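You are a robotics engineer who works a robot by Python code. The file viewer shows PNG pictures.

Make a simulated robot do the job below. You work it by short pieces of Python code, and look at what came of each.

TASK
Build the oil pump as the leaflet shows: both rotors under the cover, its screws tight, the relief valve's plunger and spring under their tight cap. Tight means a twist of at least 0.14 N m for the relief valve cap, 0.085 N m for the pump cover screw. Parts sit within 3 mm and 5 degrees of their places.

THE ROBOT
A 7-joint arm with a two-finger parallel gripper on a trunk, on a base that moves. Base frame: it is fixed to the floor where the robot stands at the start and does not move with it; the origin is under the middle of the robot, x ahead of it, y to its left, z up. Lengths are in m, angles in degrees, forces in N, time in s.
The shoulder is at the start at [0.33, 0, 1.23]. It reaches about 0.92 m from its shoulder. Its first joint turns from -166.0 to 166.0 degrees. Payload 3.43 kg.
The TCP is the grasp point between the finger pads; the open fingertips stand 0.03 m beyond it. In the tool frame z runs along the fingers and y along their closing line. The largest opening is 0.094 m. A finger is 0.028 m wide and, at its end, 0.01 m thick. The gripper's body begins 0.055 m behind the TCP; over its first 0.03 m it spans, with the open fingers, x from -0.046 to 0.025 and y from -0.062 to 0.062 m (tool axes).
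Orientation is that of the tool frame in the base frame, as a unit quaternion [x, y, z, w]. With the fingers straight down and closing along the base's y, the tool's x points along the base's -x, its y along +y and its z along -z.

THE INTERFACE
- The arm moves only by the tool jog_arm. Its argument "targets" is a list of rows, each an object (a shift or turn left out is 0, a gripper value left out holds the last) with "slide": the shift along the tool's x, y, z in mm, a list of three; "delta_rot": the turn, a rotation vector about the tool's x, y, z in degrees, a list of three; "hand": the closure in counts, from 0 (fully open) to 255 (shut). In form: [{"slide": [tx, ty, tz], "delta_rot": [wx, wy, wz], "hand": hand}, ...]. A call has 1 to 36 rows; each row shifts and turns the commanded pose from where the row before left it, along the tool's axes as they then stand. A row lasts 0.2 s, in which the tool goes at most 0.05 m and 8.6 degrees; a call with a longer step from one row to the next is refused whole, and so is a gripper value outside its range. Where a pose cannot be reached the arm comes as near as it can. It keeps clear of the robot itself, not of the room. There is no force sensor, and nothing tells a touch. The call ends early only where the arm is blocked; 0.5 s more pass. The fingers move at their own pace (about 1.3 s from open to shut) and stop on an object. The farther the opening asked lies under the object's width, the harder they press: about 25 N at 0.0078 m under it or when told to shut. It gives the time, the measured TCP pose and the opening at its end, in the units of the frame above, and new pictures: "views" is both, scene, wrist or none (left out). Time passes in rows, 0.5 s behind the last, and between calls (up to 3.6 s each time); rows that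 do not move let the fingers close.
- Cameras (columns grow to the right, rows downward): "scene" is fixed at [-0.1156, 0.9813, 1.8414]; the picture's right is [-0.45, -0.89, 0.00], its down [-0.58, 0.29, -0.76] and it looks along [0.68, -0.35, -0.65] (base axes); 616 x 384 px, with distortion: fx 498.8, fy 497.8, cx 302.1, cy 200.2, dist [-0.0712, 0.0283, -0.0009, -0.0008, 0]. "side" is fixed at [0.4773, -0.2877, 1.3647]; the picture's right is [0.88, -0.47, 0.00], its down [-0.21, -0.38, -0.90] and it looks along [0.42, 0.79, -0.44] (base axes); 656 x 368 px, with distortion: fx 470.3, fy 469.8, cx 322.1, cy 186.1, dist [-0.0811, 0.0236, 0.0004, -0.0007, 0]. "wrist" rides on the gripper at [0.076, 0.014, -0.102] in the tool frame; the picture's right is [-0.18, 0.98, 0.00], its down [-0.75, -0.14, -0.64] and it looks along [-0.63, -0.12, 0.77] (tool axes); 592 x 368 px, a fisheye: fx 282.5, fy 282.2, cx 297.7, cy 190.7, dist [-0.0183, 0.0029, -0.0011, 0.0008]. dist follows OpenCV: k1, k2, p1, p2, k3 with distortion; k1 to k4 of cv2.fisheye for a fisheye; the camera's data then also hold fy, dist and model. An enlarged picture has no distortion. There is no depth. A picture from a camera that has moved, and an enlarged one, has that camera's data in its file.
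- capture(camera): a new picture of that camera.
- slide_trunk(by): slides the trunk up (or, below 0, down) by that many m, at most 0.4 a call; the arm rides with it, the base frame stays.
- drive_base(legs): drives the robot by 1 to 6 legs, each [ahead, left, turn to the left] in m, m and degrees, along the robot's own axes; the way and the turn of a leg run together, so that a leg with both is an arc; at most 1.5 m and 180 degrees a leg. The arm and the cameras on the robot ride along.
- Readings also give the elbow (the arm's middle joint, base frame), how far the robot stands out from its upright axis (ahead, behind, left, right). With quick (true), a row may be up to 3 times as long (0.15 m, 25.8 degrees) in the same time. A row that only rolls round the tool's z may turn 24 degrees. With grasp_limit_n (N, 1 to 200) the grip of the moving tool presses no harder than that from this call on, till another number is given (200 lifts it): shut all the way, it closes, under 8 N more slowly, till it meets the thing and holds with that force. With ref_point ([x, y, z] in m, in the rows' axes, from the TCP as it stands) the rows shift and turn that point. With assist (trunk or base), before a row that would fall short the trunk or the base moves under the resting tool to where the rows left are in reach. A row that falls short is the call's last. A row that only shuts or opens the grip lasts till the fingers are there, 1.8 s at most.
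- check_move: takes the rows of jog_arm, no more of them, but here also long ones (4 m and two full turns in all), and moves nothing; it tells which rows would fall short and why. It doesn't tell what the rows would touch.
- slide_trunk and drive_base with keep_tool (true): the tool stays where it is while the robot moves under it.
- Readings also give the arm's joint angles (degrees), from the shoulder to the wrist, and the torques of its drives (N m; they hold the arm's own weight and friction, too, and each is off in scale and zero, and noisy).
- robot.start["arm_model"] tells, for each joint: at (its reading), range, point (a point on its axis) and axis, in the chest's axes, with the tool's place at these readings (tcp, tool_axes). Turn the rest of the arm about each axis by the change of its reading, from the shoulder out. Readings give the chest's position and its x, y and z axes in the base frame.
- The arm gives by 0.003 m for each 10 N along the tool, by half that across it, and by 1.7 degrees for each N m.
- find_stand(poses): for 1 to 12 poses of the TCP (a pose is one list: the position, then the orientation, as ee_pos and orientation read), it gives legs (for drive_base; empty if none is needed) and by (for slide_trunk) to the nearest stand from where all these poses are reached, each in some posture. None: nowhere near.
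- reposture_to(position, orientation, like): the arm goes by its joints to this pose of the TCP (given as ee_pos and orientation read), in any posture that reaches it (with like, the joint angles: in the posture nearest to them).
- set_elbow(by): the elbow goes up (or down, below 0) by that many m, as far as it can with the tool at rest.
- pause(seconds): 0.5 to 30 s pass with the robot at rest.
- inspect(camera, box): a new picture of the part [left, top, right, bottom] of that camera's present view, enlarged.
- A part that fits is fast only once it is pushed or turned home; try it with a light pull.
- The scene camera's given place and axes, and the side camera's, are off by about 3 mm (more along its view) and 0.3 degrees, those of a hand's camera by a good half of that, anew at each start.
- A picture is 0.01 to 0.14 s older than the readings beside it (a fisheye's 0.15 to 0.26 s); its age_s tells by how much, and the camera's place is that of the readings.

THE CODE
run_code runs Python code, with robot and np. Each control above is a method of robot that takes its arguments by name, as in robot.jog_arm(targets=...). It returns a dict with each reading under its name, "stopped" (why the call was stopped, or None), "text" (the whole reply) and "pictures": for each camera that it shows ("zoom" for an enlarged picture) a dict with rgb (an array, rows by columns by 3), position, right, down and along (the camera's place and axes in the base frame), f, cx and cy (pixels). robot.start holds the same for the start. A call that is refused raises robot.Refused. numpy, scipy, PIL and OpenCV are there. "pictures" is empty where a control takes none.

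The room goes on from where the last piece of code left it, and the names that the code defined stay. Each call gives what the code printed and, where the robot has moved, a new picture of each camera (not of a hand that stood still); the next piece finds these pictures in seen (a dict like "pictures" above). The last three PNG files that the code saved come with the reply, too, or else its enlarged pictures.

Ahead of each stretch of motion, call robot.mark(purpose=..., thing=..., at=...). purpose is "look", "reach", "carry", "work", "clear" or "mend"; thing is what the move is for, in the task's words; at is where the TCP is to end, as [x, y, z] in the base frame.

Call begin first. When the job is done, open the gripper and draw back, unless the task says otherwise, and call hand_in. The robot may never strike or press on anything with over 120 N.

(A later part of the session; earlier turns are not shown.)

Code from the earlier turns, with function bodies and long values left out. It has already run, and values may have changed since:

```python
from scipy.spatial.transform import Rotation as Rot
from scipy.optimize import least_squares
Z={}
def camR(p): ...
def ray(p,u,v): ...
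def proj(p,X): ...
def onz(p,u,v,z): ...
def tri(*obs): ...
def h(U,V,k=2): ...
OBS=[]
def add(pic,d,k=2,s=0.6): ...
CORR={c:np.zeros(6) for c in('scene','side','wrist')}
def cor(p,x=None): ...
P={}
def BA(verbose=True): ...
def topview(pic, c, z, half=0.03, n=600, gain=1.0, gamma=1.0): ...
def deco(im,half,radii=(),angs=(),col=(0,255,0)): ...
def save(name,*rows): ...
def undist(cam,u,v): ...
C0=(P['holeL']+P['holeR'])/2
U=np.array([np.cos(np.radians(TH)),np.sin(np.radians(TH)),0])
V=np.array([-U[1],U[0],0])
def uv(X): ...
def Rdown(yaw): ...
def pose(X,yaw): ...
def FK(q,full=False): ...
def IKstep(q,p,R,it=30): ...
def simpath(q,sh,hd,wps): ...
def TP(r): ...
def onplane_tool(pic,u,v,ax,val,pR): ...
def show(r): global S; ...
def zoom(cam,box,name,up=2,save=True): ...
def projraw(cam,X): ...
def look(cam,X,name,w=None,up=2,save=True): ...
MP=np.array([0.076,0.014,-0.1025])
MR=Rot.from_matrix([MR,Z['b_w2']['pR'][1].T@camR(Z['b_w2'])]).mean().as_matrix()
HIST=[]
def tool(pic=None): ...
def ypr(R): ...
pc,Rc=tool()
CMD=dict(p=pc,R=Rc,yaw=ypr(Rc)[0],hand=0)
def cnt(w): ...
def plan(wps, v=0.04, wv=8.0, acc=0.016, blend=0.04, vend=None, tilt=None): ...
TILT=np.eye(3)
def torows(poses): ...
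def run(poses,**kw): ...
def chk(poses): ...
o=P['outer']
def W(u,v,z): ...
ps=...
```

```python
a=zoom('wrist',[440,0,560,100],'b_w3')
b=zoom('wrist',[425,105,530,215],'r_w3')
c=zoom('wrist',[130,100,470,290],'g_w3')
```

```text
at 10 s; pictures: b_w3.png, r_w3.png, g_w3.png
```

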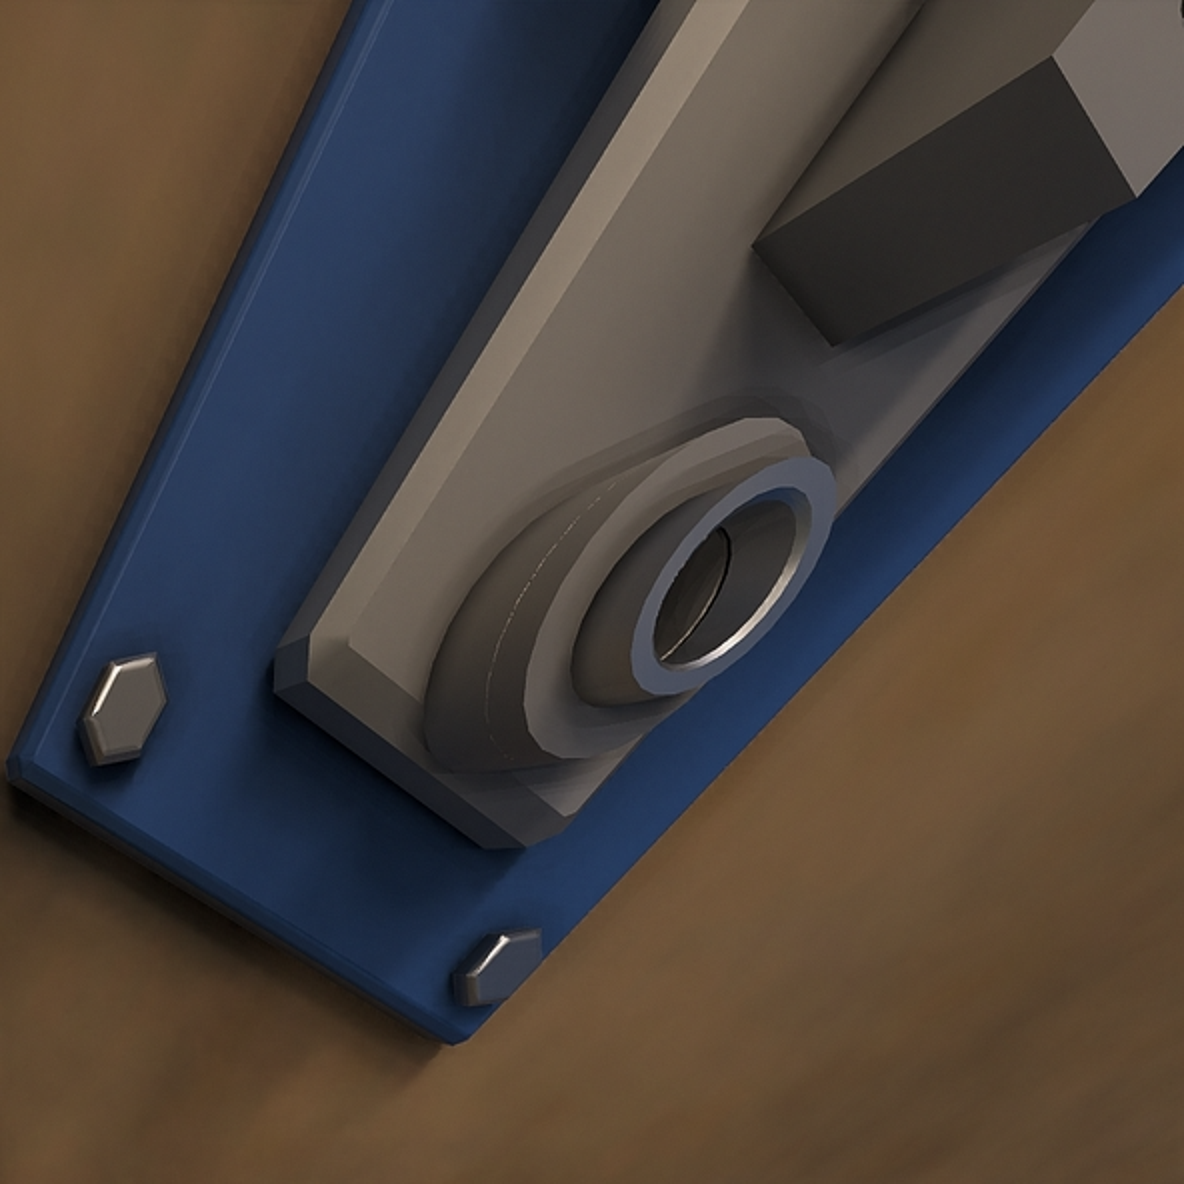

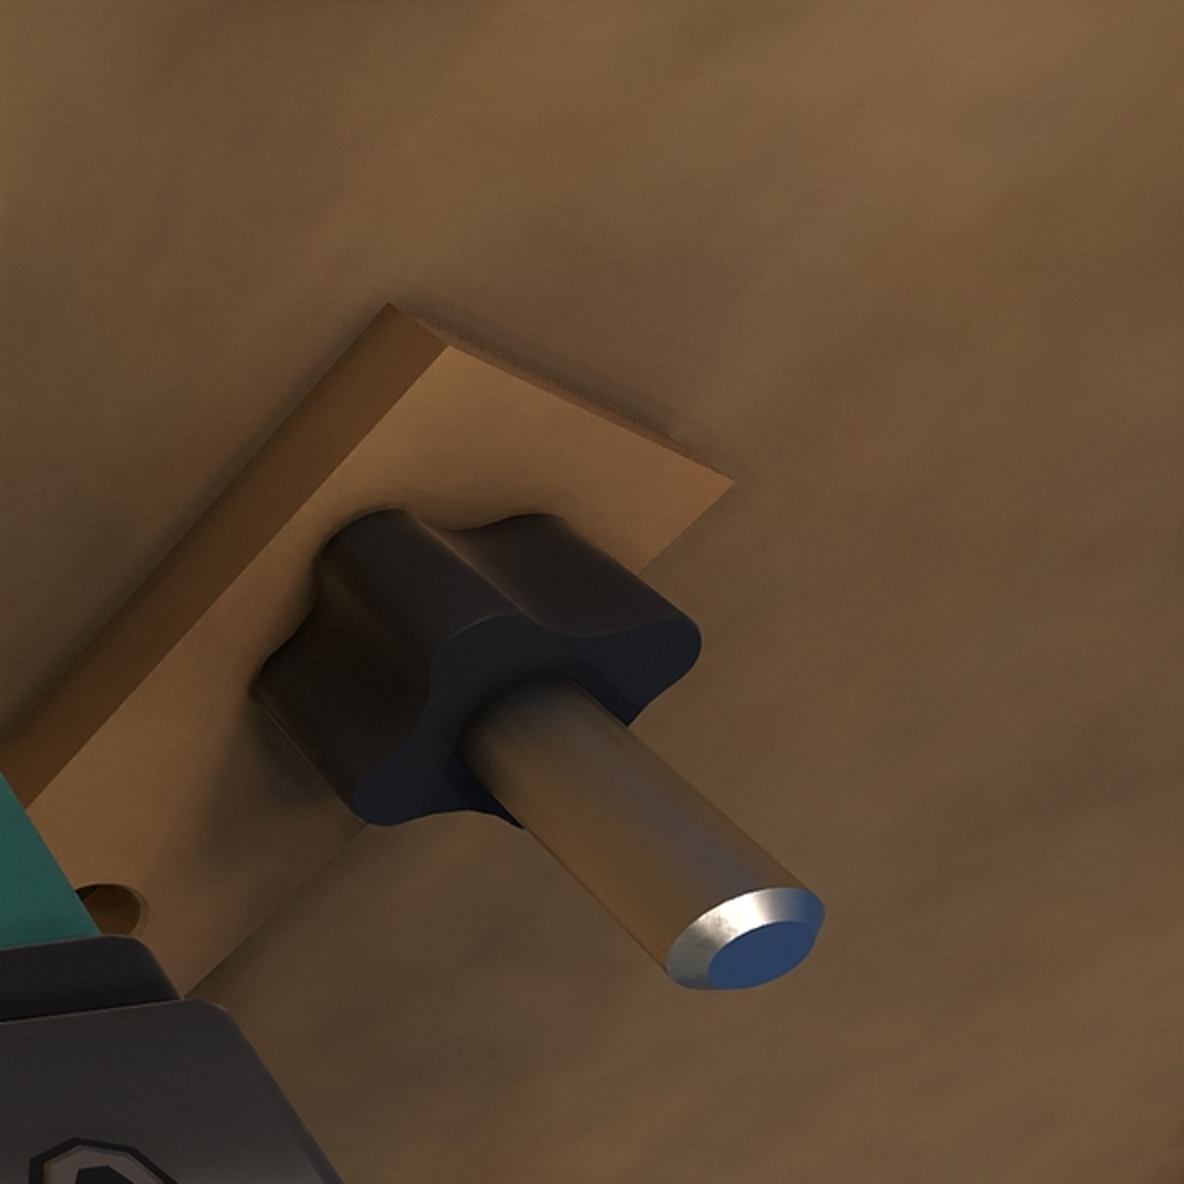

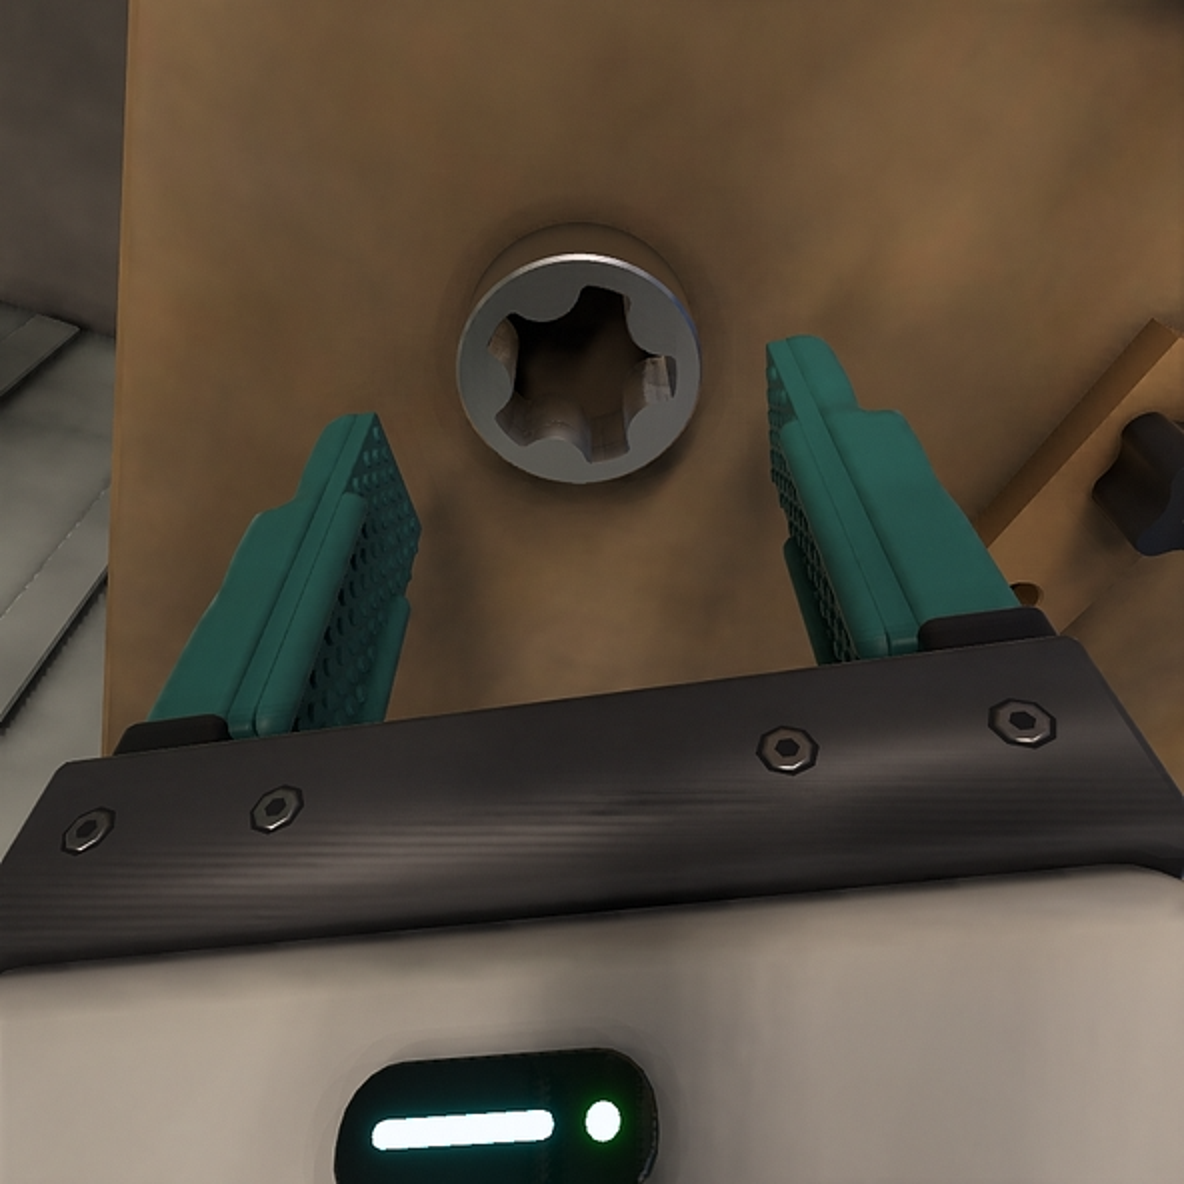

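```python
for n in Z: Z[n].setdefault('t',0.0)
GIVEN={}
for n,p in Z.items():
    if p['cam']=='wrist': GIVEN[p['t']]=(np.array(p['position']),camR(p))
add('b_w3',dict(valve=(735,576),boltB=(128,704),boltC=(510,965)),s=1.2)
add('r_w3',dict(inTop=(762,955),rNLt=(448,346),rNLb=(389,302),rFLt=(735,482)),s=1.2)
add('o_w3',dict(outer=(623,588)),s=4)
add('g_w3',dict(T_g1=(88,831),T_g2=(276,808),T_g3=(787,749),T_g4=(1022,722),T_led=(602,1120)),s=1.0)
add('f_sc',dict(T_g4=(589,240),T_g3=(678,213),T_g1=(891,152),T_led=(786,57)))
add('f_sc2',dict(T_g4=(448,275),T_g3=(559,228),T_led=(633,24),T_fn=(989,596),T_ff=(880,527)))
add('o_sc3',dict(T_g4=(479,81),T_g2=(743,117),T_g1=(820,127)))
add('f_sc',dict(T_fn=(872,568),T_ff=(771,497)),s=1.0); add('f_w1',dict(T_fn=(737,243),T_ff=(918,640)),s=3)
EPS={}
def setpose(p,pos,R):
    q=dict(p);q['position']=pos;q['right'],q['down'],q['along']=R.T;return q
def wcam(t,d=None,e=None):
    pos,R=GIVEN[t]; d=CORR['wrist'] if d is None else d; e=EPS.get(t,np.zeros(6)) if e is None else e
    return pos+R@d[:3]+e[:3], Rot.from_rotvec(e[3:]).as_matrix()@R@Rot.from_rotvec(d[3:]).as_matrix()
def cor(p,x=None,e=None):
    if isinstance(p,str): p=Z[p]
    x=CORR[p['cam']] if x is None else x
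    R=camR(p); pos=np.array(p['position'])+R@x[:3]; R=R@Rot.from_rotvec(x[3:]).as_matrix()
    if p['cam']=='wrist':
        e=EPS.get(p.get('t'),np.zeros(6)) if e is None else e
        pos=pos+e[:3];R=Rot.from_rotvec(e[3:]).as_matrix()@R
    return setpose(p,pos,R)
def BA(sp=0.0005,sr=0.05,verbose=True):
    from collections import Counter
    cnt_=Counter(o[1] for o in OBS); names=[n for n in cnt_ if cnt_[n]>1]
    ob=[o for o in OBS if o[1] in names]
    ts=sorted({Z[o[0]]['t'] for o in ob if Z[o[0]]['cam']=='wrist' or o[1].startswith('T_')})
    X0=[]
    for n in names:
        L=[]
        for o in ob:
            if o[1]!=n: continue
            q=cor(o[0])
            if n.startswith('T_'):
                pos,R=wcam(Z[o[0]]['t']); q=setpose(q,(q['position']-pos)@R,R.T@camR(q))
            L.append((q,o[2],o[3]))
        X0.append(tri(*L)[0])
    cams=['scene','side','wrist']
    sig={'scene':[.002,.002,.004]+[np.radians(.2)]*3,'side':[.002,.002,.004]+[np.radians(.2)]*3,'wrist':[.0012,.0012,.002]+[np.radians(.12)]*3}
    se=np.array([sp]*3+[np.radians(sr)]*3); k0=18+6*len(ts)
    bypic={}
    for o in ob: bypic.setdefault(o[0],[]).append(o)
    ob=[o for L in bypic.values() for o in L]
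    def f(x):
        r=[]; C={c:x[6*i:6*i+6] for i,c in enumerate(cams)}; E={t:x[18+6*i:24+6*i] for i,t in enumerate(ts)}; X=x[k0:].reshape(-1,3)
        for pic,L in bypic.items():
            t=Z[pic]['t']; q=cor(pic,C[Z[pic]['cam']],E.get(t,np.zeros(6)))
            Y=np.array([X[names.index(o[1])] for o in L]); m=np.array([o[1].startswith('T_') for o in L])
            if m.any():
                pos,R=wcam(t,C['wrist'],E[t]); Y[m]=Y[m]@R.T+pos
            r.append(((proj(q,Y)-np.array([o[2:4] for o in L]))/np.array([[o[4]] for o in L])).ravel())
        for c in cams: r.append(C[c]/sig[c])
        for t in ts: r.append(E[t]/se)
        return np.concatenate(r)
    s=least_squares(f,np.r_[np.concatenate([CORR[c] for c in cams]),np.concatenate([EPS.get(t,np.zeros(6)) for t in ts]),np.ravel(X0)],x_scale=1e-3,max_nfev=8)
    for i,c in enumerate(cams): CORR[c]=s.x[6*i:6*i+6]
    for i,t in enumerate(ts): EPS[t]=s.x[18+6*i:24+6*i]
    for n,X in zip(names,s.x[k0:].reshape(-1,3)): P[n]=X
    r=s.fun[:2*len(ob)].reshape(-1,2)
    if verbose:
        print('rms',np.sqrt((r**2).mean()),'cost',s.cost)
        for o,rr in zip(ob,r):
            if np.abs(rr).max()>2: print('  big',o[:2],rr)
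        for c in cams: print(c,CORR[c][:3]*1000,np.degrees(CORR[c][3:]))
        for t in ts: print(' eps',t,np.round(EPS[t][:3]*1000,2),np.round(np.degrees(EPS[t][3:]),3))
BA(0.00002,0.002); BA(0.001,0.1)
def totool(Xc): return MR@(CORR['wrist'][:3]+Rot.from_rotvec(CORR['wrist'][3:]).apply(Xc))+MP
for n in P:
    if n.startswith('T_'): print(n,totool(P[n])*1000)
```

```text
rms 2.9615719051573 cost 981.6008398106451
  big ('b_sc', 'boltB') [-0.7329 -2.9163]
  big ('r_sc', 'outer') [-2.9176  0.3996]
  big ('b_w3', 'boltB') [-2.599  -0.4055]
  big ('o_w3', 'outer') [-2.0367  3.5372]
  big ('g_w3', 'T_g1') [23.4159 -3.5578]
  big ('g_w3', 'T_g3') [-0.0247 -3.0032]
  big ('g_w3', 'T_g4') [ 0.7715 -2.3088]
  big ('g_w3', 'T_led') [-4.9857  7.883 ]
  big ('f_sc', 'T_g4') [-4.8332 -1.2705]
  big ('f_sc', 'T_g3') [-2.9192 -0.3592]
  big ('f_sc', 'T_g1') [ 22.4679 -10.8655]
  big ('f_sc', 'T_led') [-5.3385  8.1913]
  big ('f_sc', 'T_fn') [-7.3515  0.3219]
  big ('f_sc', 'T_ff') [-4.9286 -1.5408]
  big ('f_sc2', 'T_g4') [ 2.4881 -3.5508]
  big ('f_sc2', 'T_g3') [ 1.2847 -3.4274]
  big ('f_sc2', 'T_led') [-0.8112  9.1672]
  big ('f_sc2', 'T_ff') [-2.0214  0.0103]
  big ('o_sc3', 'T_g4') [1.1471 3.2122]
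  big ('o_sc3', 'T_g1') [2.0652 1.6739]
  big ('f_w1', 'T_fn') [-8.9633 -3.0617]
  big ('f_w1', 'T_ff') [-7.6173 -4.2673]
scene [ 2.3327  2.0127 -5.8241] [-0.1746 -0.2776  0.0908]
side [0.9193 2.6273 2.4596] [-0.0267  0.2557 -0.4735]
wrist [2.7689 2.5746 1.7052] [ 0.1032 -0.2555 -0.0747]
 eps 0.0 [-0.   -0.   -0.01] [-0.001 -0.    -0.   ]
 eps 4.6 [0. 0. 0.] [ 0.001  0.    -0.   ]
 eps 10.1 [ 0. -0.  0.] [-0.  0.  0.]
rms 2.930959481693786 cost 962.4339894475318
  big ('b_sc', 'boltB') [-0.4392 -2.7064]
  big ('r_sc', 'outer') [-2.6852  0.2184]
  big ('b_w2', 'inTop') [-0.536   2.1045]
  big ('o_w3', 'outer') [-1.9122  2.8074]
  big ('g_w3', 'T_g1') [22.9964 -4.2161]
  big ('g_w3', 'T_g3') [-0.0604 -3.2042]
  big ('g_w3', 'T_g4') [ 0.5246 -2.5999]
  big ('g_w3', 'T_led') [-4.9983  7.9105]
  big ('f_sc', 'T_g4') [-4.9358 -0.5153]
  big ('f_sc', 'T_g3') [-3.0987  0.23  ]
  big ('f_sc', 'T_g1') [ 22.2912 -10.0849]
  big ('f_sc', 'T_led') [-5.495   8.9417]
  big ('f_sc', 'T_fn') [-7.4763  0.5337]
  big ('f_sc', 'T_ff') [-5.0633 -1.3562]
  big ('f_sc2', 'T_g4') [ 2.6249 -4.2317]
  big ('f_sc2', 'T_g3') [ 1.2476 -4.154 ]
  big ('f_sc2', 'T_led') [-0.7886  8.6543]
  big ('f_sc2', 'T_ff') [-2.0533 -0.1027]
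  big ('o_sc3', 'T_g4') [0.585  2.3739]
  big ('o_sc3', 'T_g1') [ 2.2462 -0.306 ]
  big ('f_w1', 'T_fn') [-9.0944 -3.101 ]
  big ('f_w1', 'T_ff') [-7.756  -4.3523]
scene [ 3.2843  1.1446 -4.844 ] [-0.2006 -0.2552  0.1685]
side [-1.0679  2.9404  2.4088] [ 0.0156  0.2925 -0.4462]
wrist [1.3111 1.8863 0.4626] [ 0.0705 -0.228  -0.0881]
 eps 0.0 [ 0.32  0.85 -0.22] [-0.008  0.037 -0.062]
 eps 4.6 [0.47 0.08 0.09] [ 0.039  0.065 -0.093]
 eps 10.1 [ 0.27 -0.35  0.87] [-0.159  0.118  0.1  ]
T_g1 [ 13.1476 -42.0396 -57.4355]
T_g2 [ 17.9222 -23.6619 -61.0856]
T_g3 [ 26.504   20.5904 -66.9485]
T_g4 [ 24.8999  37.1775 -65.8062]
T_led [ 29.3218   6.9705 -90.7641]
T_fn [ 11.6278 -50.7575  30.3699]
T_ff [-13.7911 -49.4919  28.8589]
at 10 s; pictures: none, as the robot has not moved
```

```python
OBS[:]=[o for o in OBS if not(o[0]=='f_sc' and o[1]=='T_g1')]
add('f_sc',dict(T_g2=(891,152)))
OBS[:]=[o for o in OBS if o[1]!='T_led']
BA(0.00002,0.002); BA(0.0007,0.1)
for n in P:
    if n.startswith('T_'): print(n,totool(P[n])*1000)
```

```text
rms 0.7148517761578062 cost 59.598071851451486
  big ('p_w', 'plTop') [0.0274 2.4592]
  big ('b_w2', 'inTop') [-0.9282  3.077 ]
  big ('o_w3', 'outer') [-0.9782  3.6991]
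scene [-0.8882  1.4267 -1.551 ] [-0.2342 -0.1884  0.077 ]
side [2.6759 1.2455 1.2878] [ 0.0032 -0.0205 -0.2637]
wrist [ 1.4172  0.6839 -1.2084] [ 0.0394  0.0187 -0.0534]
 eps 0.0 [-0.  0.  0.] [ 0.  0. -0.]
 eps 4.6 [ 0.  0. -0.] [-0. -0.  0.]
 eps 10.1 [ 0. -0.  0.] [-0.  0.  0.]
rms 0.6359904337852131 cost 48.63089283363346
  big ('b_w2', 'inTop') [-0.6819  2.8784]
  big ('o_w3', 'outer') [-0.9296  3.2969]
scene [-0.813   1.1135 -0.4927] [-0.2399 -0.1489  0.13  ]
side [1.6386 1.3796 0.2865] [ 0.0126  0.0238 -0.1814]
wrist [ 0.7726  0.3788 -1.7993] [ 0.0147 -0.0409 -0.0114]
 eps 0.0 [-0.23  0.58  0.07] [ 0.058  0.012 -0.071]
 eps 4.6 [-0.08 -0.22 -0.18] [ 0.043 -0.013  0.015]
 eps 10.1 [ 0.21 -0.34  0.36] [-0.075  0.097  0.044]
T_g1 [ 23.0086 -39.3332 -63.9394]
T_g2 [ 22.9103 -21.7342 -63.7706]
T_g3 [ 22.8604  21.3493 -63.7119]
T_g4 [ 22.9784  39.1548 -63.7535]
T_led [ 31.9553   7.0097 -91.5786]
T_fn [ 12.3664 -48.1313  30.1387]
T_ff [-15.077  -48.3128  30.4647]
at 10 s; pictures: none, as the robot has not moved
```

```python
from scipy.ndimage import map_coordinates, gaussian_filter, gaussian_filter1d
def sample(p,X,blur=0.6):
    q=proj(p,X.reshape(-1,3)); im=p['rgb'].astype(float)
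    return np.stack([map_coordinates(gaussian_filter(im[...,c],blur),[q[:,1],q[:,0]],order=1,mode='nearest') for c in range(3)],-1).reshape(X.shape[:-1]+(3,))
def circfit(pic,c,r,win=0.001,angs=None,fixr=False,it=2,pick='max',verbose=True):
    p=cor(pic); c=np.array(c,float); a=np.radians(np.arange(0,360,4) if angs is None else np.array(angs))
    for k in range(it):
        rr=r+np.linspace(-win,win,61); D=np.c_[np.cos(a),np.sin(a),0*a]
        X=c+D[:,None,:]*rr[None,:,None]; I=sample(p,X)
        g=np.linalg.norm(np.gradient(np.log(I+15),axis=1),axis=2); g=gaussian_filter1d(g,1.5,axis=1)
        j=g.argmax(1); ok=(j>1)&(j<59); E=X[np.arange(len(a)),j][ok]
        f=lambda x:np.linalg.norm(E[:,:2]-x[:2],axis=1)-(r if fixr else x[2])
        s=least_squares(f,[c[0],c[1],r],loss='cauchy',f_scale=0.00012,x_scale=1e-3)
        c[:2]=s.x[:2]; r=r if fixr else s.x[2]; win*=0.7
    if verbose: print(pic,'centre',np.round(c,5),'r',round(r*1000,2),'inliers',int((np.abs(s.fun)<0.0002).sum()),'/',len(a))
    return c,r
OBS[:]=[x for x in OBS if not(x[0]=='b_w2' and x[1]=='inTop')]
zo=P['outer'][2]
for n in('o_w3','r_w','o_sd','r_sc'):
    c,r=circfit(n,P['outer'],0.025,0.0012)
    q=proj(cor(n),c)[0]; OBS[:]=[x for x in OBS if not(x[0]==n and x[1]=='outer')]; OBS.append((n,'outer',q[0],q[1],1.5 if n=='o_w3' else 0.7))
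BA(0.0002,0.02)
print(P['outer'])
def sym_angle(pic,c,r,N):
    a=np.radians(np.arange(0,360,0.5)); I=sample(cor(pic),c+np.c_[np.cos(a),np.sin(a),0*a]*r)
    return a,I
c,r=circfit('o_w3',P['outer'],0.0248,0.0006)
save('t1',deco(topview('o_w3',c,c[2],0.03,1000,1.8),0.03,[r,0.0203,0.0143],41.2+72*np.arange(5)))
print(tool())
```

```text
o_w3 centre [0.8023 0.2657 0.8613] r 25.91 inliers 86 / 90
r_w centre [0.8016 0.2653 0.8613] r 25.38 inliers 46 / 90
o_sd centre [0.8017 0.266  0.8613] r 25.21 inliers 73 / 90
r_sc centre [0.8011 0.2658 0.8613] r 26.0 inliers 60 / 90
rms 0.5996034816212891 cost 45.26627036522301
  big ('o_sc3', 'T_g4') [2.028  1.7372]
scene [-0.7873  1.7577 -1.7267] [-0.2098 -0.2019  0.0972]
side [3.0929 1.2818 0.4058] [ 0.0225 -0.0238 -0.2434]
wrist [ 1.5109  0.6495 -1.492 ] [-0.0019  0.0142 -0.0164]
 eps 0.0 [-0.08  0.1   0.02] [ 0.015  0.008 -0.019]
 eps 4.6 [ 0.03 -0.02 -0.06] [ 0.001 -0.011  0.018]
 eps 10.1 [ 0.04 -0.07  0.06] [-0.008  0.011  0.002]
[0.8031 0.2662 0.8609]
o_w3 centre [0.8037 0.2659 0.8609] r 25.32 inliers 69 / 90
(array([0.8027, 0.2656, 0.9139]), array([[-0.7693,  0.6388, -0.0004],
       [ 0.6388,  0.7693,  0.0042],
       [ 0.003 ,  0.003 , -1.    ]]))
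at 10 s; pictures: t1.png
```

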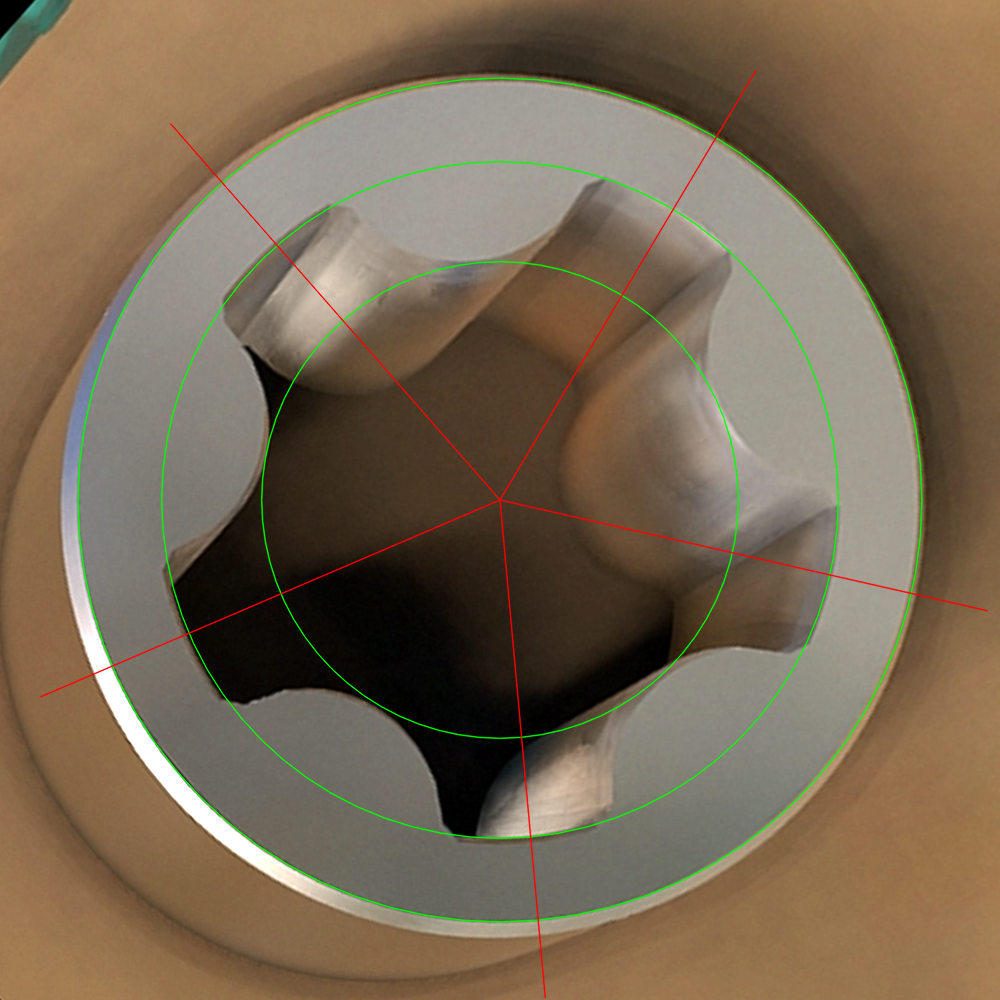

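```python
def FC():
    g=np.mean([totool(P[n]) for n in('T_g1','T_g2','T_g3','T_g4')],0); t=(totool(P['T_fn'])+totool(P['T_ff']))/2
    return np.array([t[0],g[1],t[2]])
def sync():
    p,R=tool(); CMD.update(p=p,R=R,yaw=CMD['yaw']+((ypr(R)[0]-CMD['yaw']+180)%360-180))
def tcp_for(X,yaw,off=None):
    off=FC() if off is None else off
    return np.array(X)-Rdown(yaw).as_matrix()@off
def hold(w,n=1): return [(CMD['p'].copy(),CMD['yaw'],w)]*n
def then(ps,w): return ps+[(ps[-1][0],ps[-1][1],w)]
print(FC()*1000)
sync()
g=tcp_for([c[0],c[1],c[2]-0.008],-40); print(g)
robot.mark(purpose='reach',thing='outer rotor',at=list(g))
r=run(then(plan([(g,-40,0.064)],v=0.02,acc=0.008),0.0))
a=look('wrist',c,'o_w4',w=150)
b=look('scene',c,'o_sc4')
```

```text
[-2.0381  0.7316 30.4967]
[0.8017 0.2667 0.8834]
t 12.5 stop None pos [0.8013 0.2665 0.8831] yaw/tilt [-40.13  -0.33  -0.24] w 0.0509 
  q [99.4, 81.0, -122.8, 120.0, -116.3, 67.6, -94.0] 
  tau [1.02, 21.2, 6.48, 3.1, 1.03, -0.25, 0.0] elbow [-0.316 -0.382  1.232] chest [0.5348, 0.3897, 1.3103]
  rows 5 cam-tool [0.8016 0.2667 0.8835] [-40.09  -0.4   -0.33] minus cmd (mm) [-0.07  0.07  0.13]
at 13 s; pictures: scene, wrist, side, o_w4.png, o_sc4.png
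```

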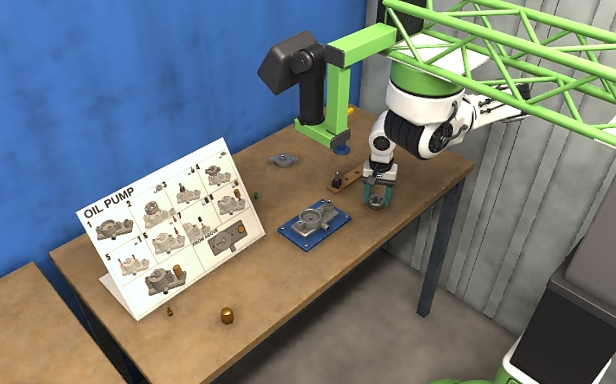

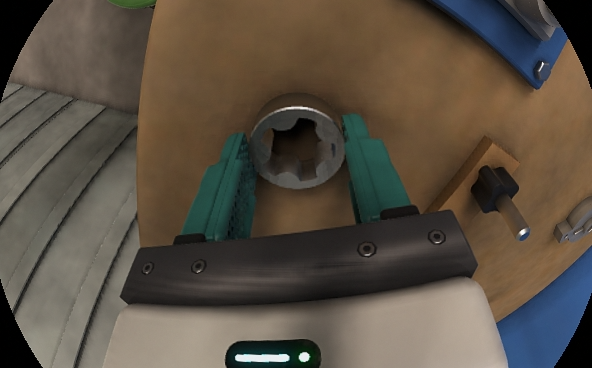

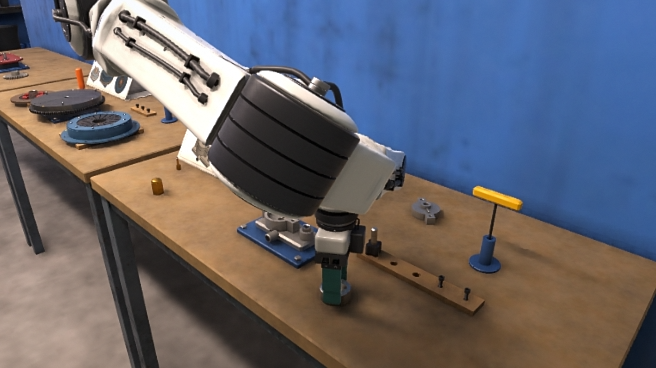

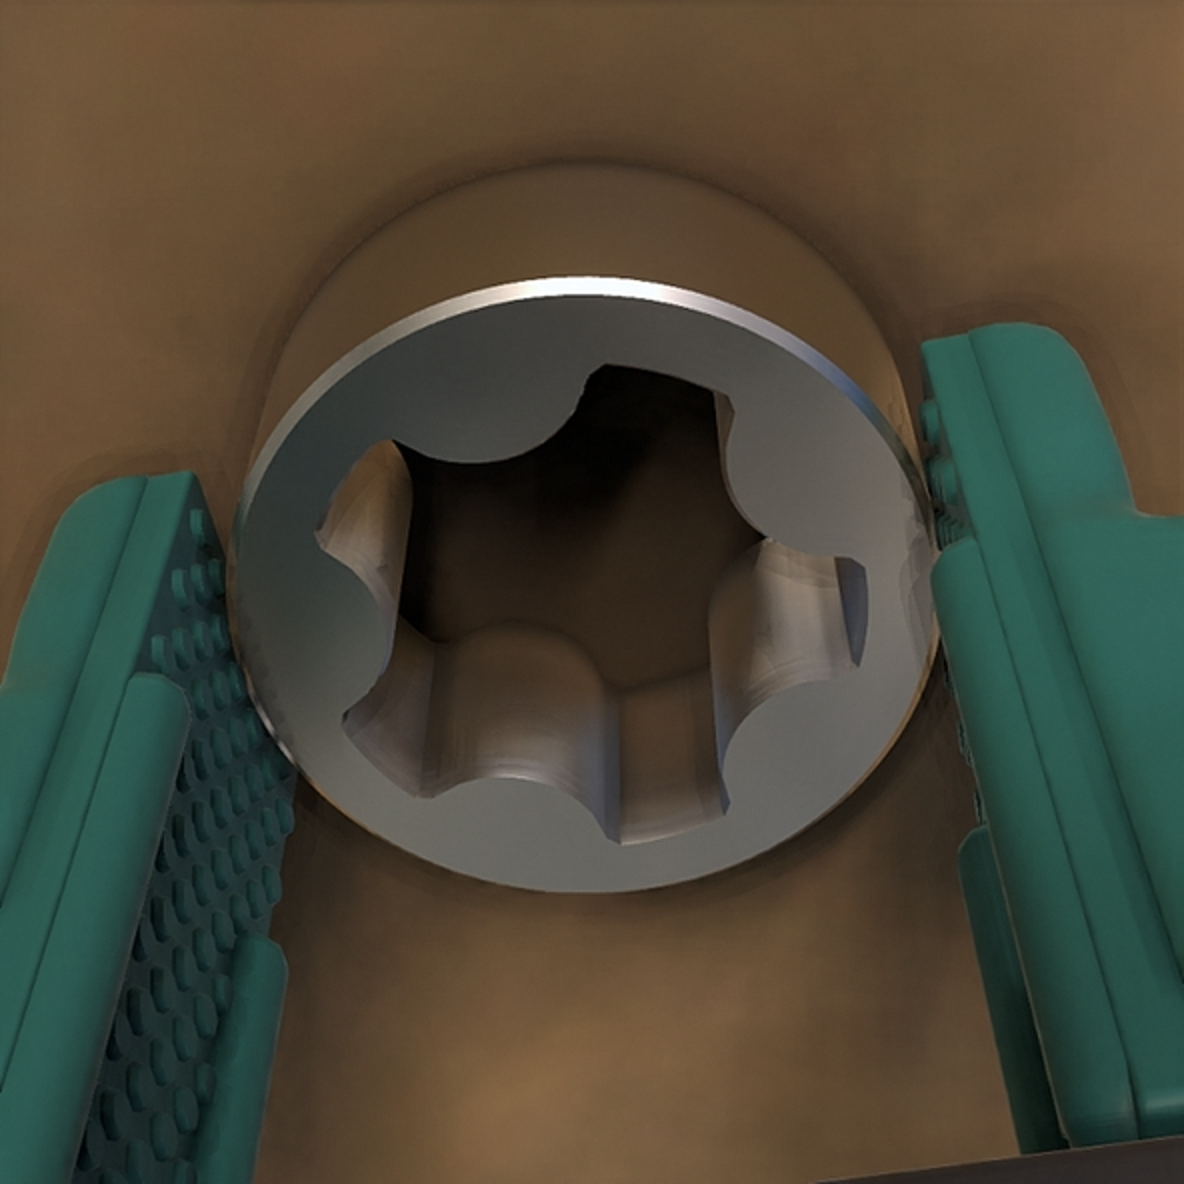

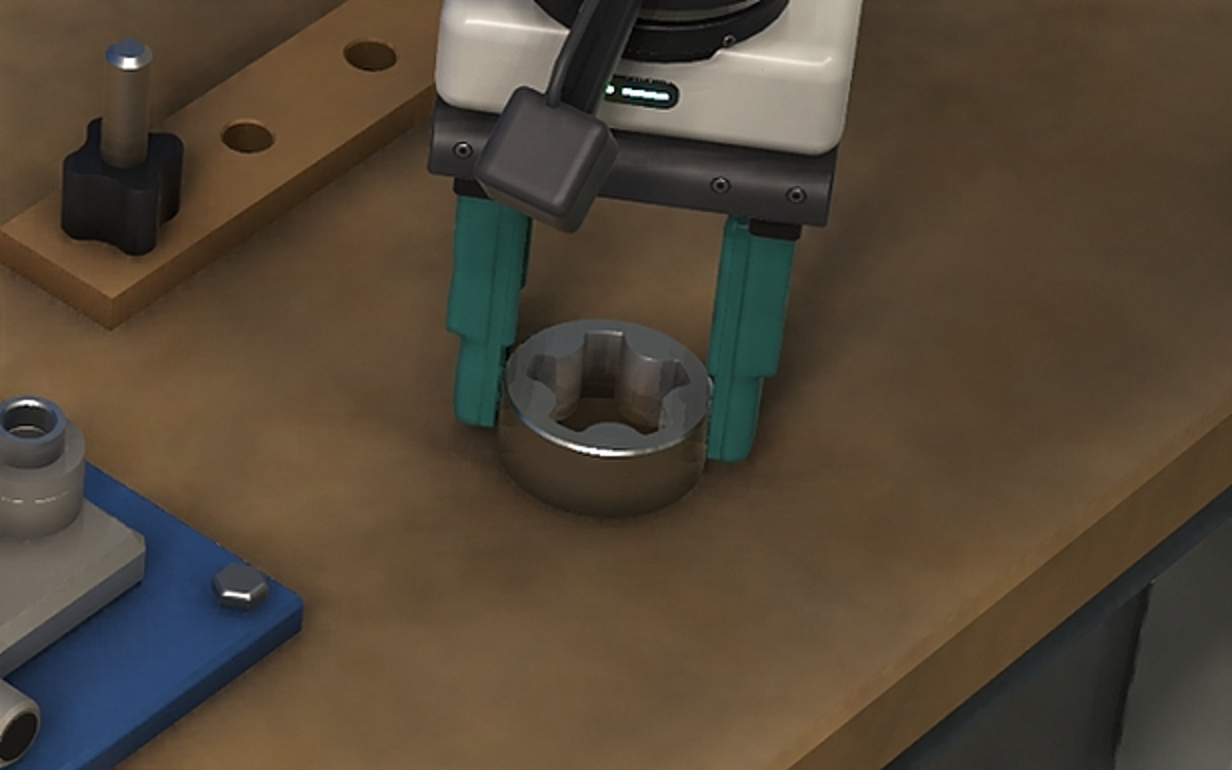

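```python
def sync(tilt=None):
    # positions are taken from the measured pose; the commanded orientation is kept unless a known error is given
    p,R=tool(); CMD['p']=p
    if tilt is not None:
        CMD['R']=(Rot.from_euler('ZYX',[CMD['yaw']+tilt[0],tilt[1],tilt[2]],degrees=True)*Rdown(0)).as_matrix()
c4,r4=circfit('o_w4',c,0.0252,0.0008)
p,R=tool(); inh=(c4-p)@R; print('rotor top in tool',inh*1000)
C0=(P['holeL']+P['holeR'])/2; print(C0, np.degrees(np.arctan2(*(P['holeL']-P['holeR'])[[1,0]])),P['shaft'],P['rNLb'])
sync((-0.15,-0.19,-0.17))
yo=-45.4
t=tcp_for(C0+[0,0,0.0217+0.005],yo,inh); print(t)
ps=plan([([p[0],p[1],0.975],-40,None),([t[0],t[1],0.975],yo,None),(t,yo,None)],blend=[0.04,0.03],v=0.035)
chk(ps)
robot.mark(purpose='carry',thing='outer rotor',at=list(t-[0,0,0.0165]))
r=run(ps)
a=look('wrist',C0+[0,0,0.01],'o_w5',w=200)
b=look('scene',C0,'o_sc5')
b=look('side',C0,'o_sd5')
```

```text
o_w4 centre [0.8035 0.2657 0.8609] r 25.23 inliers 61 / 90
rotor top in tool [-1.953   0.5525 22.6399]
[0.8021 0.4953 0.8914] 107.88207003796923 [0.8029 0.4926 0.8796] [0.9005 0.3532 0.8396]
[0.8003 0.4963 0.9408]
11 every row is in reach
t 15.1 stop None pos [0.7987 0.4967 0.9424] yaw/tilt [-45.18   0.15   0.06] w 0.0509 
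  q [62.2, 72.4, -109.1, 127.1, -115.5, 86.1, -48.9] 
  tau [1.2, 19.97, 7.03, 4.16, 1.61, -0.27, -0.15] elbow [-0.096 -0.315  1.184] chest [0.5353, 0.3894, 1.3106]
  rows 11 cam-tool [0.8004 0.4966 0.9446] [-45.13  -0.     0.06] minus cmd (mm) [0.06 0.37 3.84]
at 15 s; pictures: scene, wrist, side, o_w5.png, o_sc5.png, o_sd5.png
```

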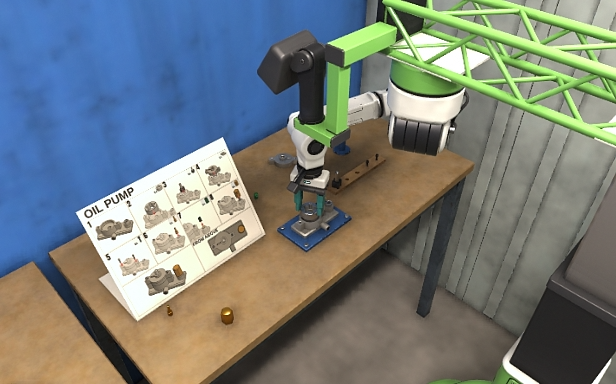

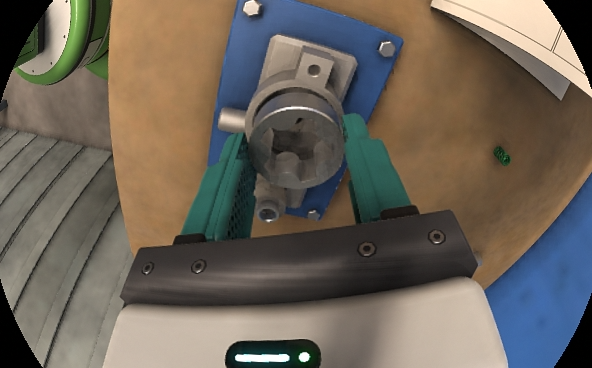

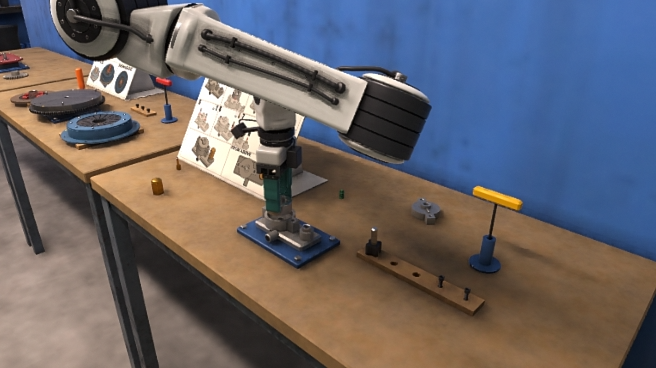

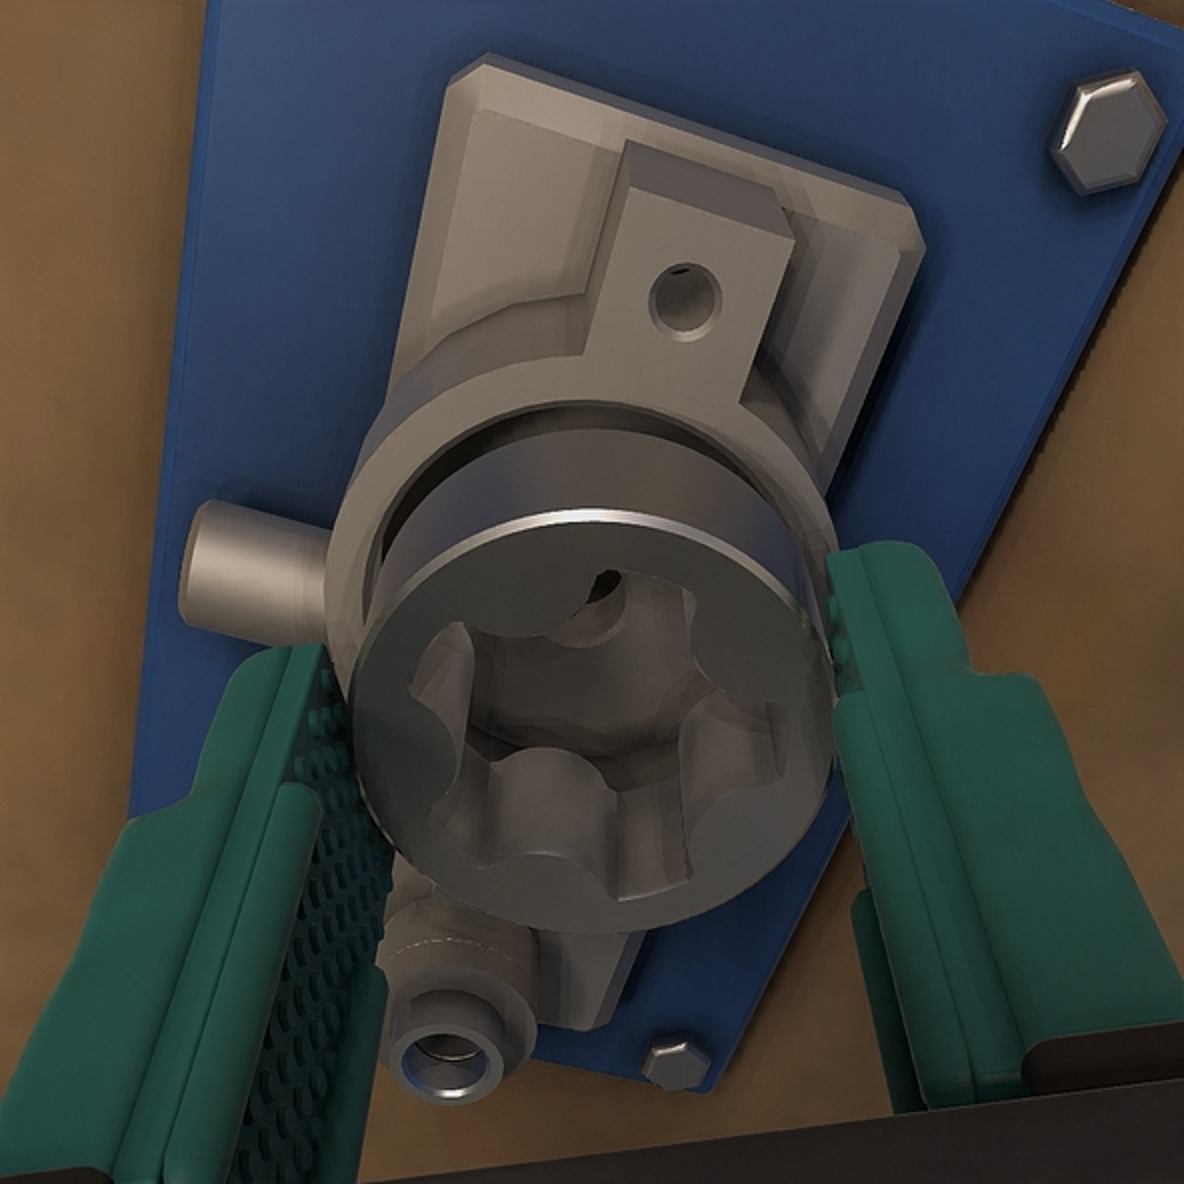

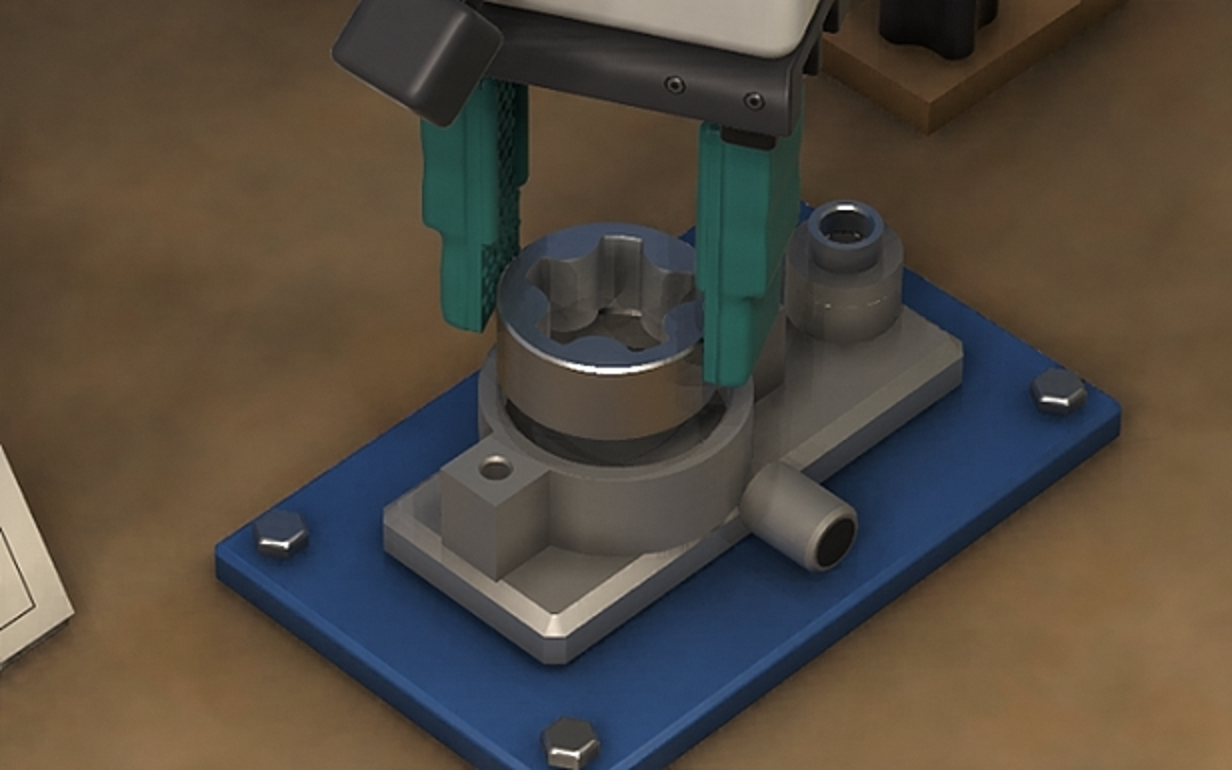

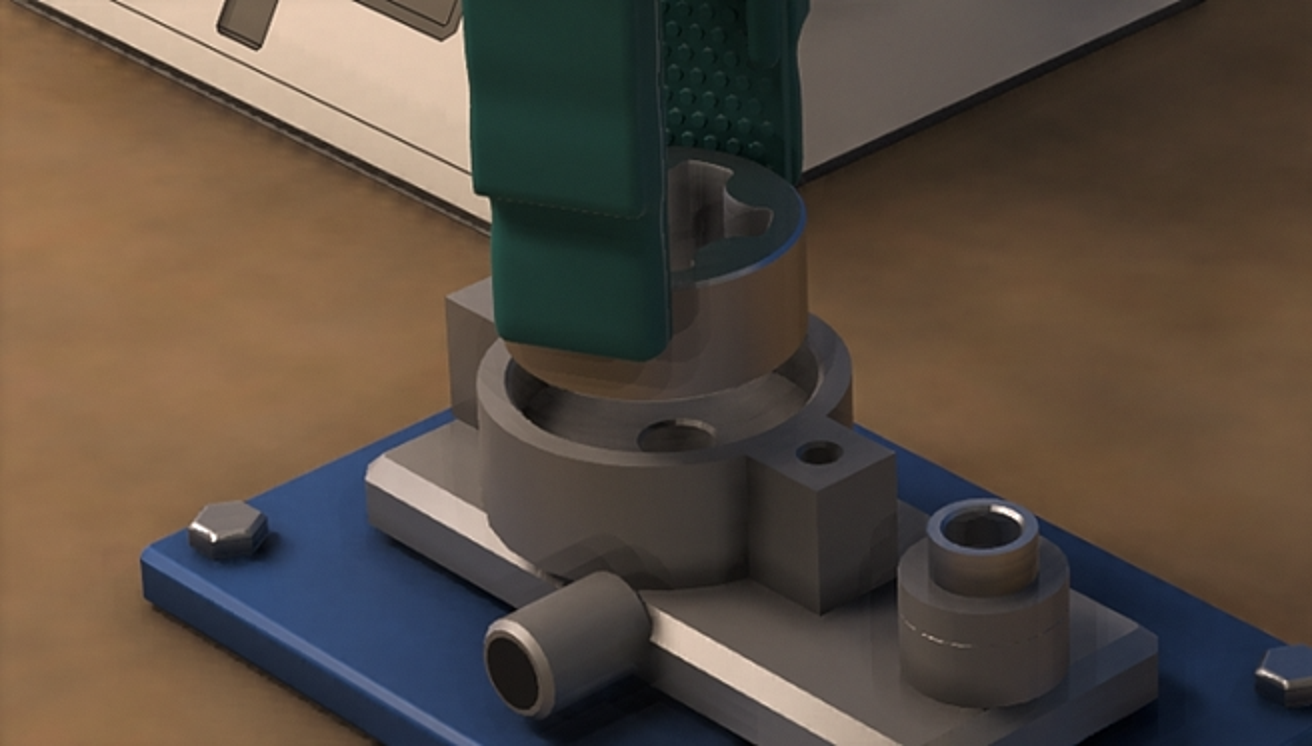

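```python
print(tool()[0],tool('o_w5')[0],tool(seen['wrist'])[0])
a=look('wrist',C0+[0,0,0.01],'o_w6',w=200,save=False)
print(tool('o_w6')[0], np.abs(Z['o_w6']['rgb'].astype(float)-Z['o_w5']['rgb']).mean())
for n in('o_w5','o_w6'):
    GIVEN[Z[n]['t']]=(np.array(Z[n]['position']),camR(Z[n]))
    hl,_=circfit(n,P['holeL'],0.0038,0.0008)
    vv,_=circfit(n,P['valve'],0.0093,0.001)
    pk,_=circfit(n,C0,0.0275,0.001,angs=np.arange(60,220,3))
    p,R=tool(n); ro,_=circfit(n,p+R@inh,0.0252,0.0008)
    print(P['holeL'],P['valve'],C0,p+R@inh)
```

```text
[0.8004 0.4966 0.9446] [0.8004 0.4966 0.9446] [0.8004 0.4966 0.9446]
[0.8004 0.4966 0.9446] 4.2729020194180665
o_w5 centre [0.7897 0.5316 0.8914] r 3.54 inliers 42 / 90
o_w5 centre [0.8253 0.4209 0.8936] r 8.9 inliers 86 / 90
o_w5 centre [0.8029 0.494  0.8914] r 28.01 inliers 32 / 54
o_w5 centre [0.8021 0.4956 0.922 ] r 25.18 inliers 61 / 90
[0.7901 0.5325 0.8914] [0.826  0.4209 0.8936] [0.8021 0.4953 0.8914] [0.8022 0.4957 0.922 ]
o_w6 centre [0.7896 0.5317 0.8914] r 3.63 inliers 39 / 90
o_w6 centre [0.8253 0.4209 0.8936] r 8.9 inliers 88 / 90
o_w6 centre [0.8029 0.494  0.8914] r 28.03 inliers 33 / 54
o_w6 centre [0.8021 0.4956 0.922 ] r 25.2 inliers 59 / 90
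[0.7901 0.5325 0.8914] [0.826  0.4209 0.8936] [0.8021 0.4953 0.8914] [0.8022 0.4957 0.922 ]
at 15 s; pictures: 092_zoom.png
```

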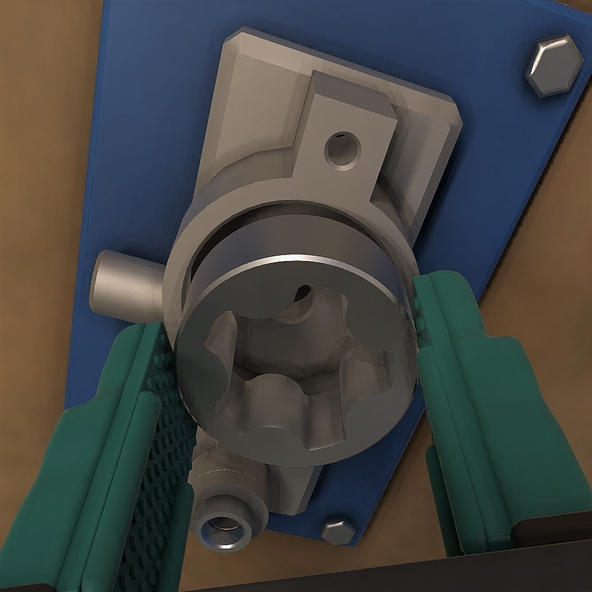

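```python
add('o_sc5',dict(T_g1=(754,101),T_g2=(674,85)))
add('o_sc4',dict(T_g4=(462,149),T_g2=(720,185),T_g1=(796,195)))
GIVEN[Z['o_w4']['t']]=(np.array(Z['o_w4']['position']),camR(Z['o_w4']))
def setobs(pic,name,X,s):
    q=proj(cor(pic),X)[0]; OBS[:]=[x for x in OBS if not(x[0]==pic and x[1]==name)]; OBS.append((pic,name,q[0],q[1],s))
add('o_w5',dict(holeL=(685,302),boltD=(1110,135),boltC=(680,1069)),s=1.0)
setobs('o_w5','valve',vv,0.6)
for n in('b_sc','b_sd','b_w','b_w2','b_w3'):
    x,_=circfit(n,P['valve'],0.009,0.0008); setobs(n,'valve',x,0.5 if n!='b_w3' else 1.0)
BA(0.0007,0.07)
for n in('holeL','holeR','valve','shaft','boltA','boltB','boltC','boltD','rNLb'): print(n,P[n])
print(np.linalg.norm(P['holeL']-P['holeR']),FC()*1000)
```

```text
b_sc centre [0.8256 0.4211 0.8936] r 8.92 inliers 51 / 90
b_sd centre [0.8257 0.4206 0.8936] r 9.11 inliers 68 / 90
b_w centre [0.8263 0.4208 0.8936] r 9.13 inliers 77 / 90
b_w2 centre [0.8261 0.4207 0.8936] r 9.15 inliers 55 / 90
b_w3 centre [0.8262 0.4203 0.8936] r 8.95 inliers 87 / 90
rms 0.6262912000337998 cost 57.71023243946833
  big ('o_w5', 'valve') [0.4314 2.5036]
scene [ 0.4047  1.1295 -1.5733] [-0.2324 -0.2026  0.2078]
side [ 1.5902  1.9419 -1.0859] [ 0.0782  0.012  -0.1457]
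wrist [ 0.6162  0.004  -2.9316] [-0.0704 -0.0064  0.0861]
 eps 0.0 [-0.36  0.51 -0.14] [ 0.044  0.059 -0.039]
 eps 4.6 [ 0.19 -0.37 -0.03] [0.04  0.026 0.055]
 eps 10.1 [-0.06 -0.39  0.36] [-0.09   0.135 -0.009]
 eps 12.5 [0.36 0.17 0.26] [ 0.006 -0.009 -0.002]
 eps 15.1 [-0.1   0.28 -0.18] [-0.053 -0.149 -0.028]
holeL [0.7887 0.5319 0.8925]
holeR [0.8127 0.4577 0.8923]
valve [0.8246 0.4204 0.894 ]
shaft [0.8015 0.4923 0.8806]
boltA [0.736  0.5401 0.8569]
boltB [0.7862 0.382  0.8575]
boltC [0.8779 0.4114 0.8571]
boltD [0.8278 0.5688 0.8559]
rNLb [0.899  0.3528 0.8402]
0.07798337425801856 [-0.4926 -0.1725 29.5467]
at 15 s; pictures: none, as the robot has not moved
```

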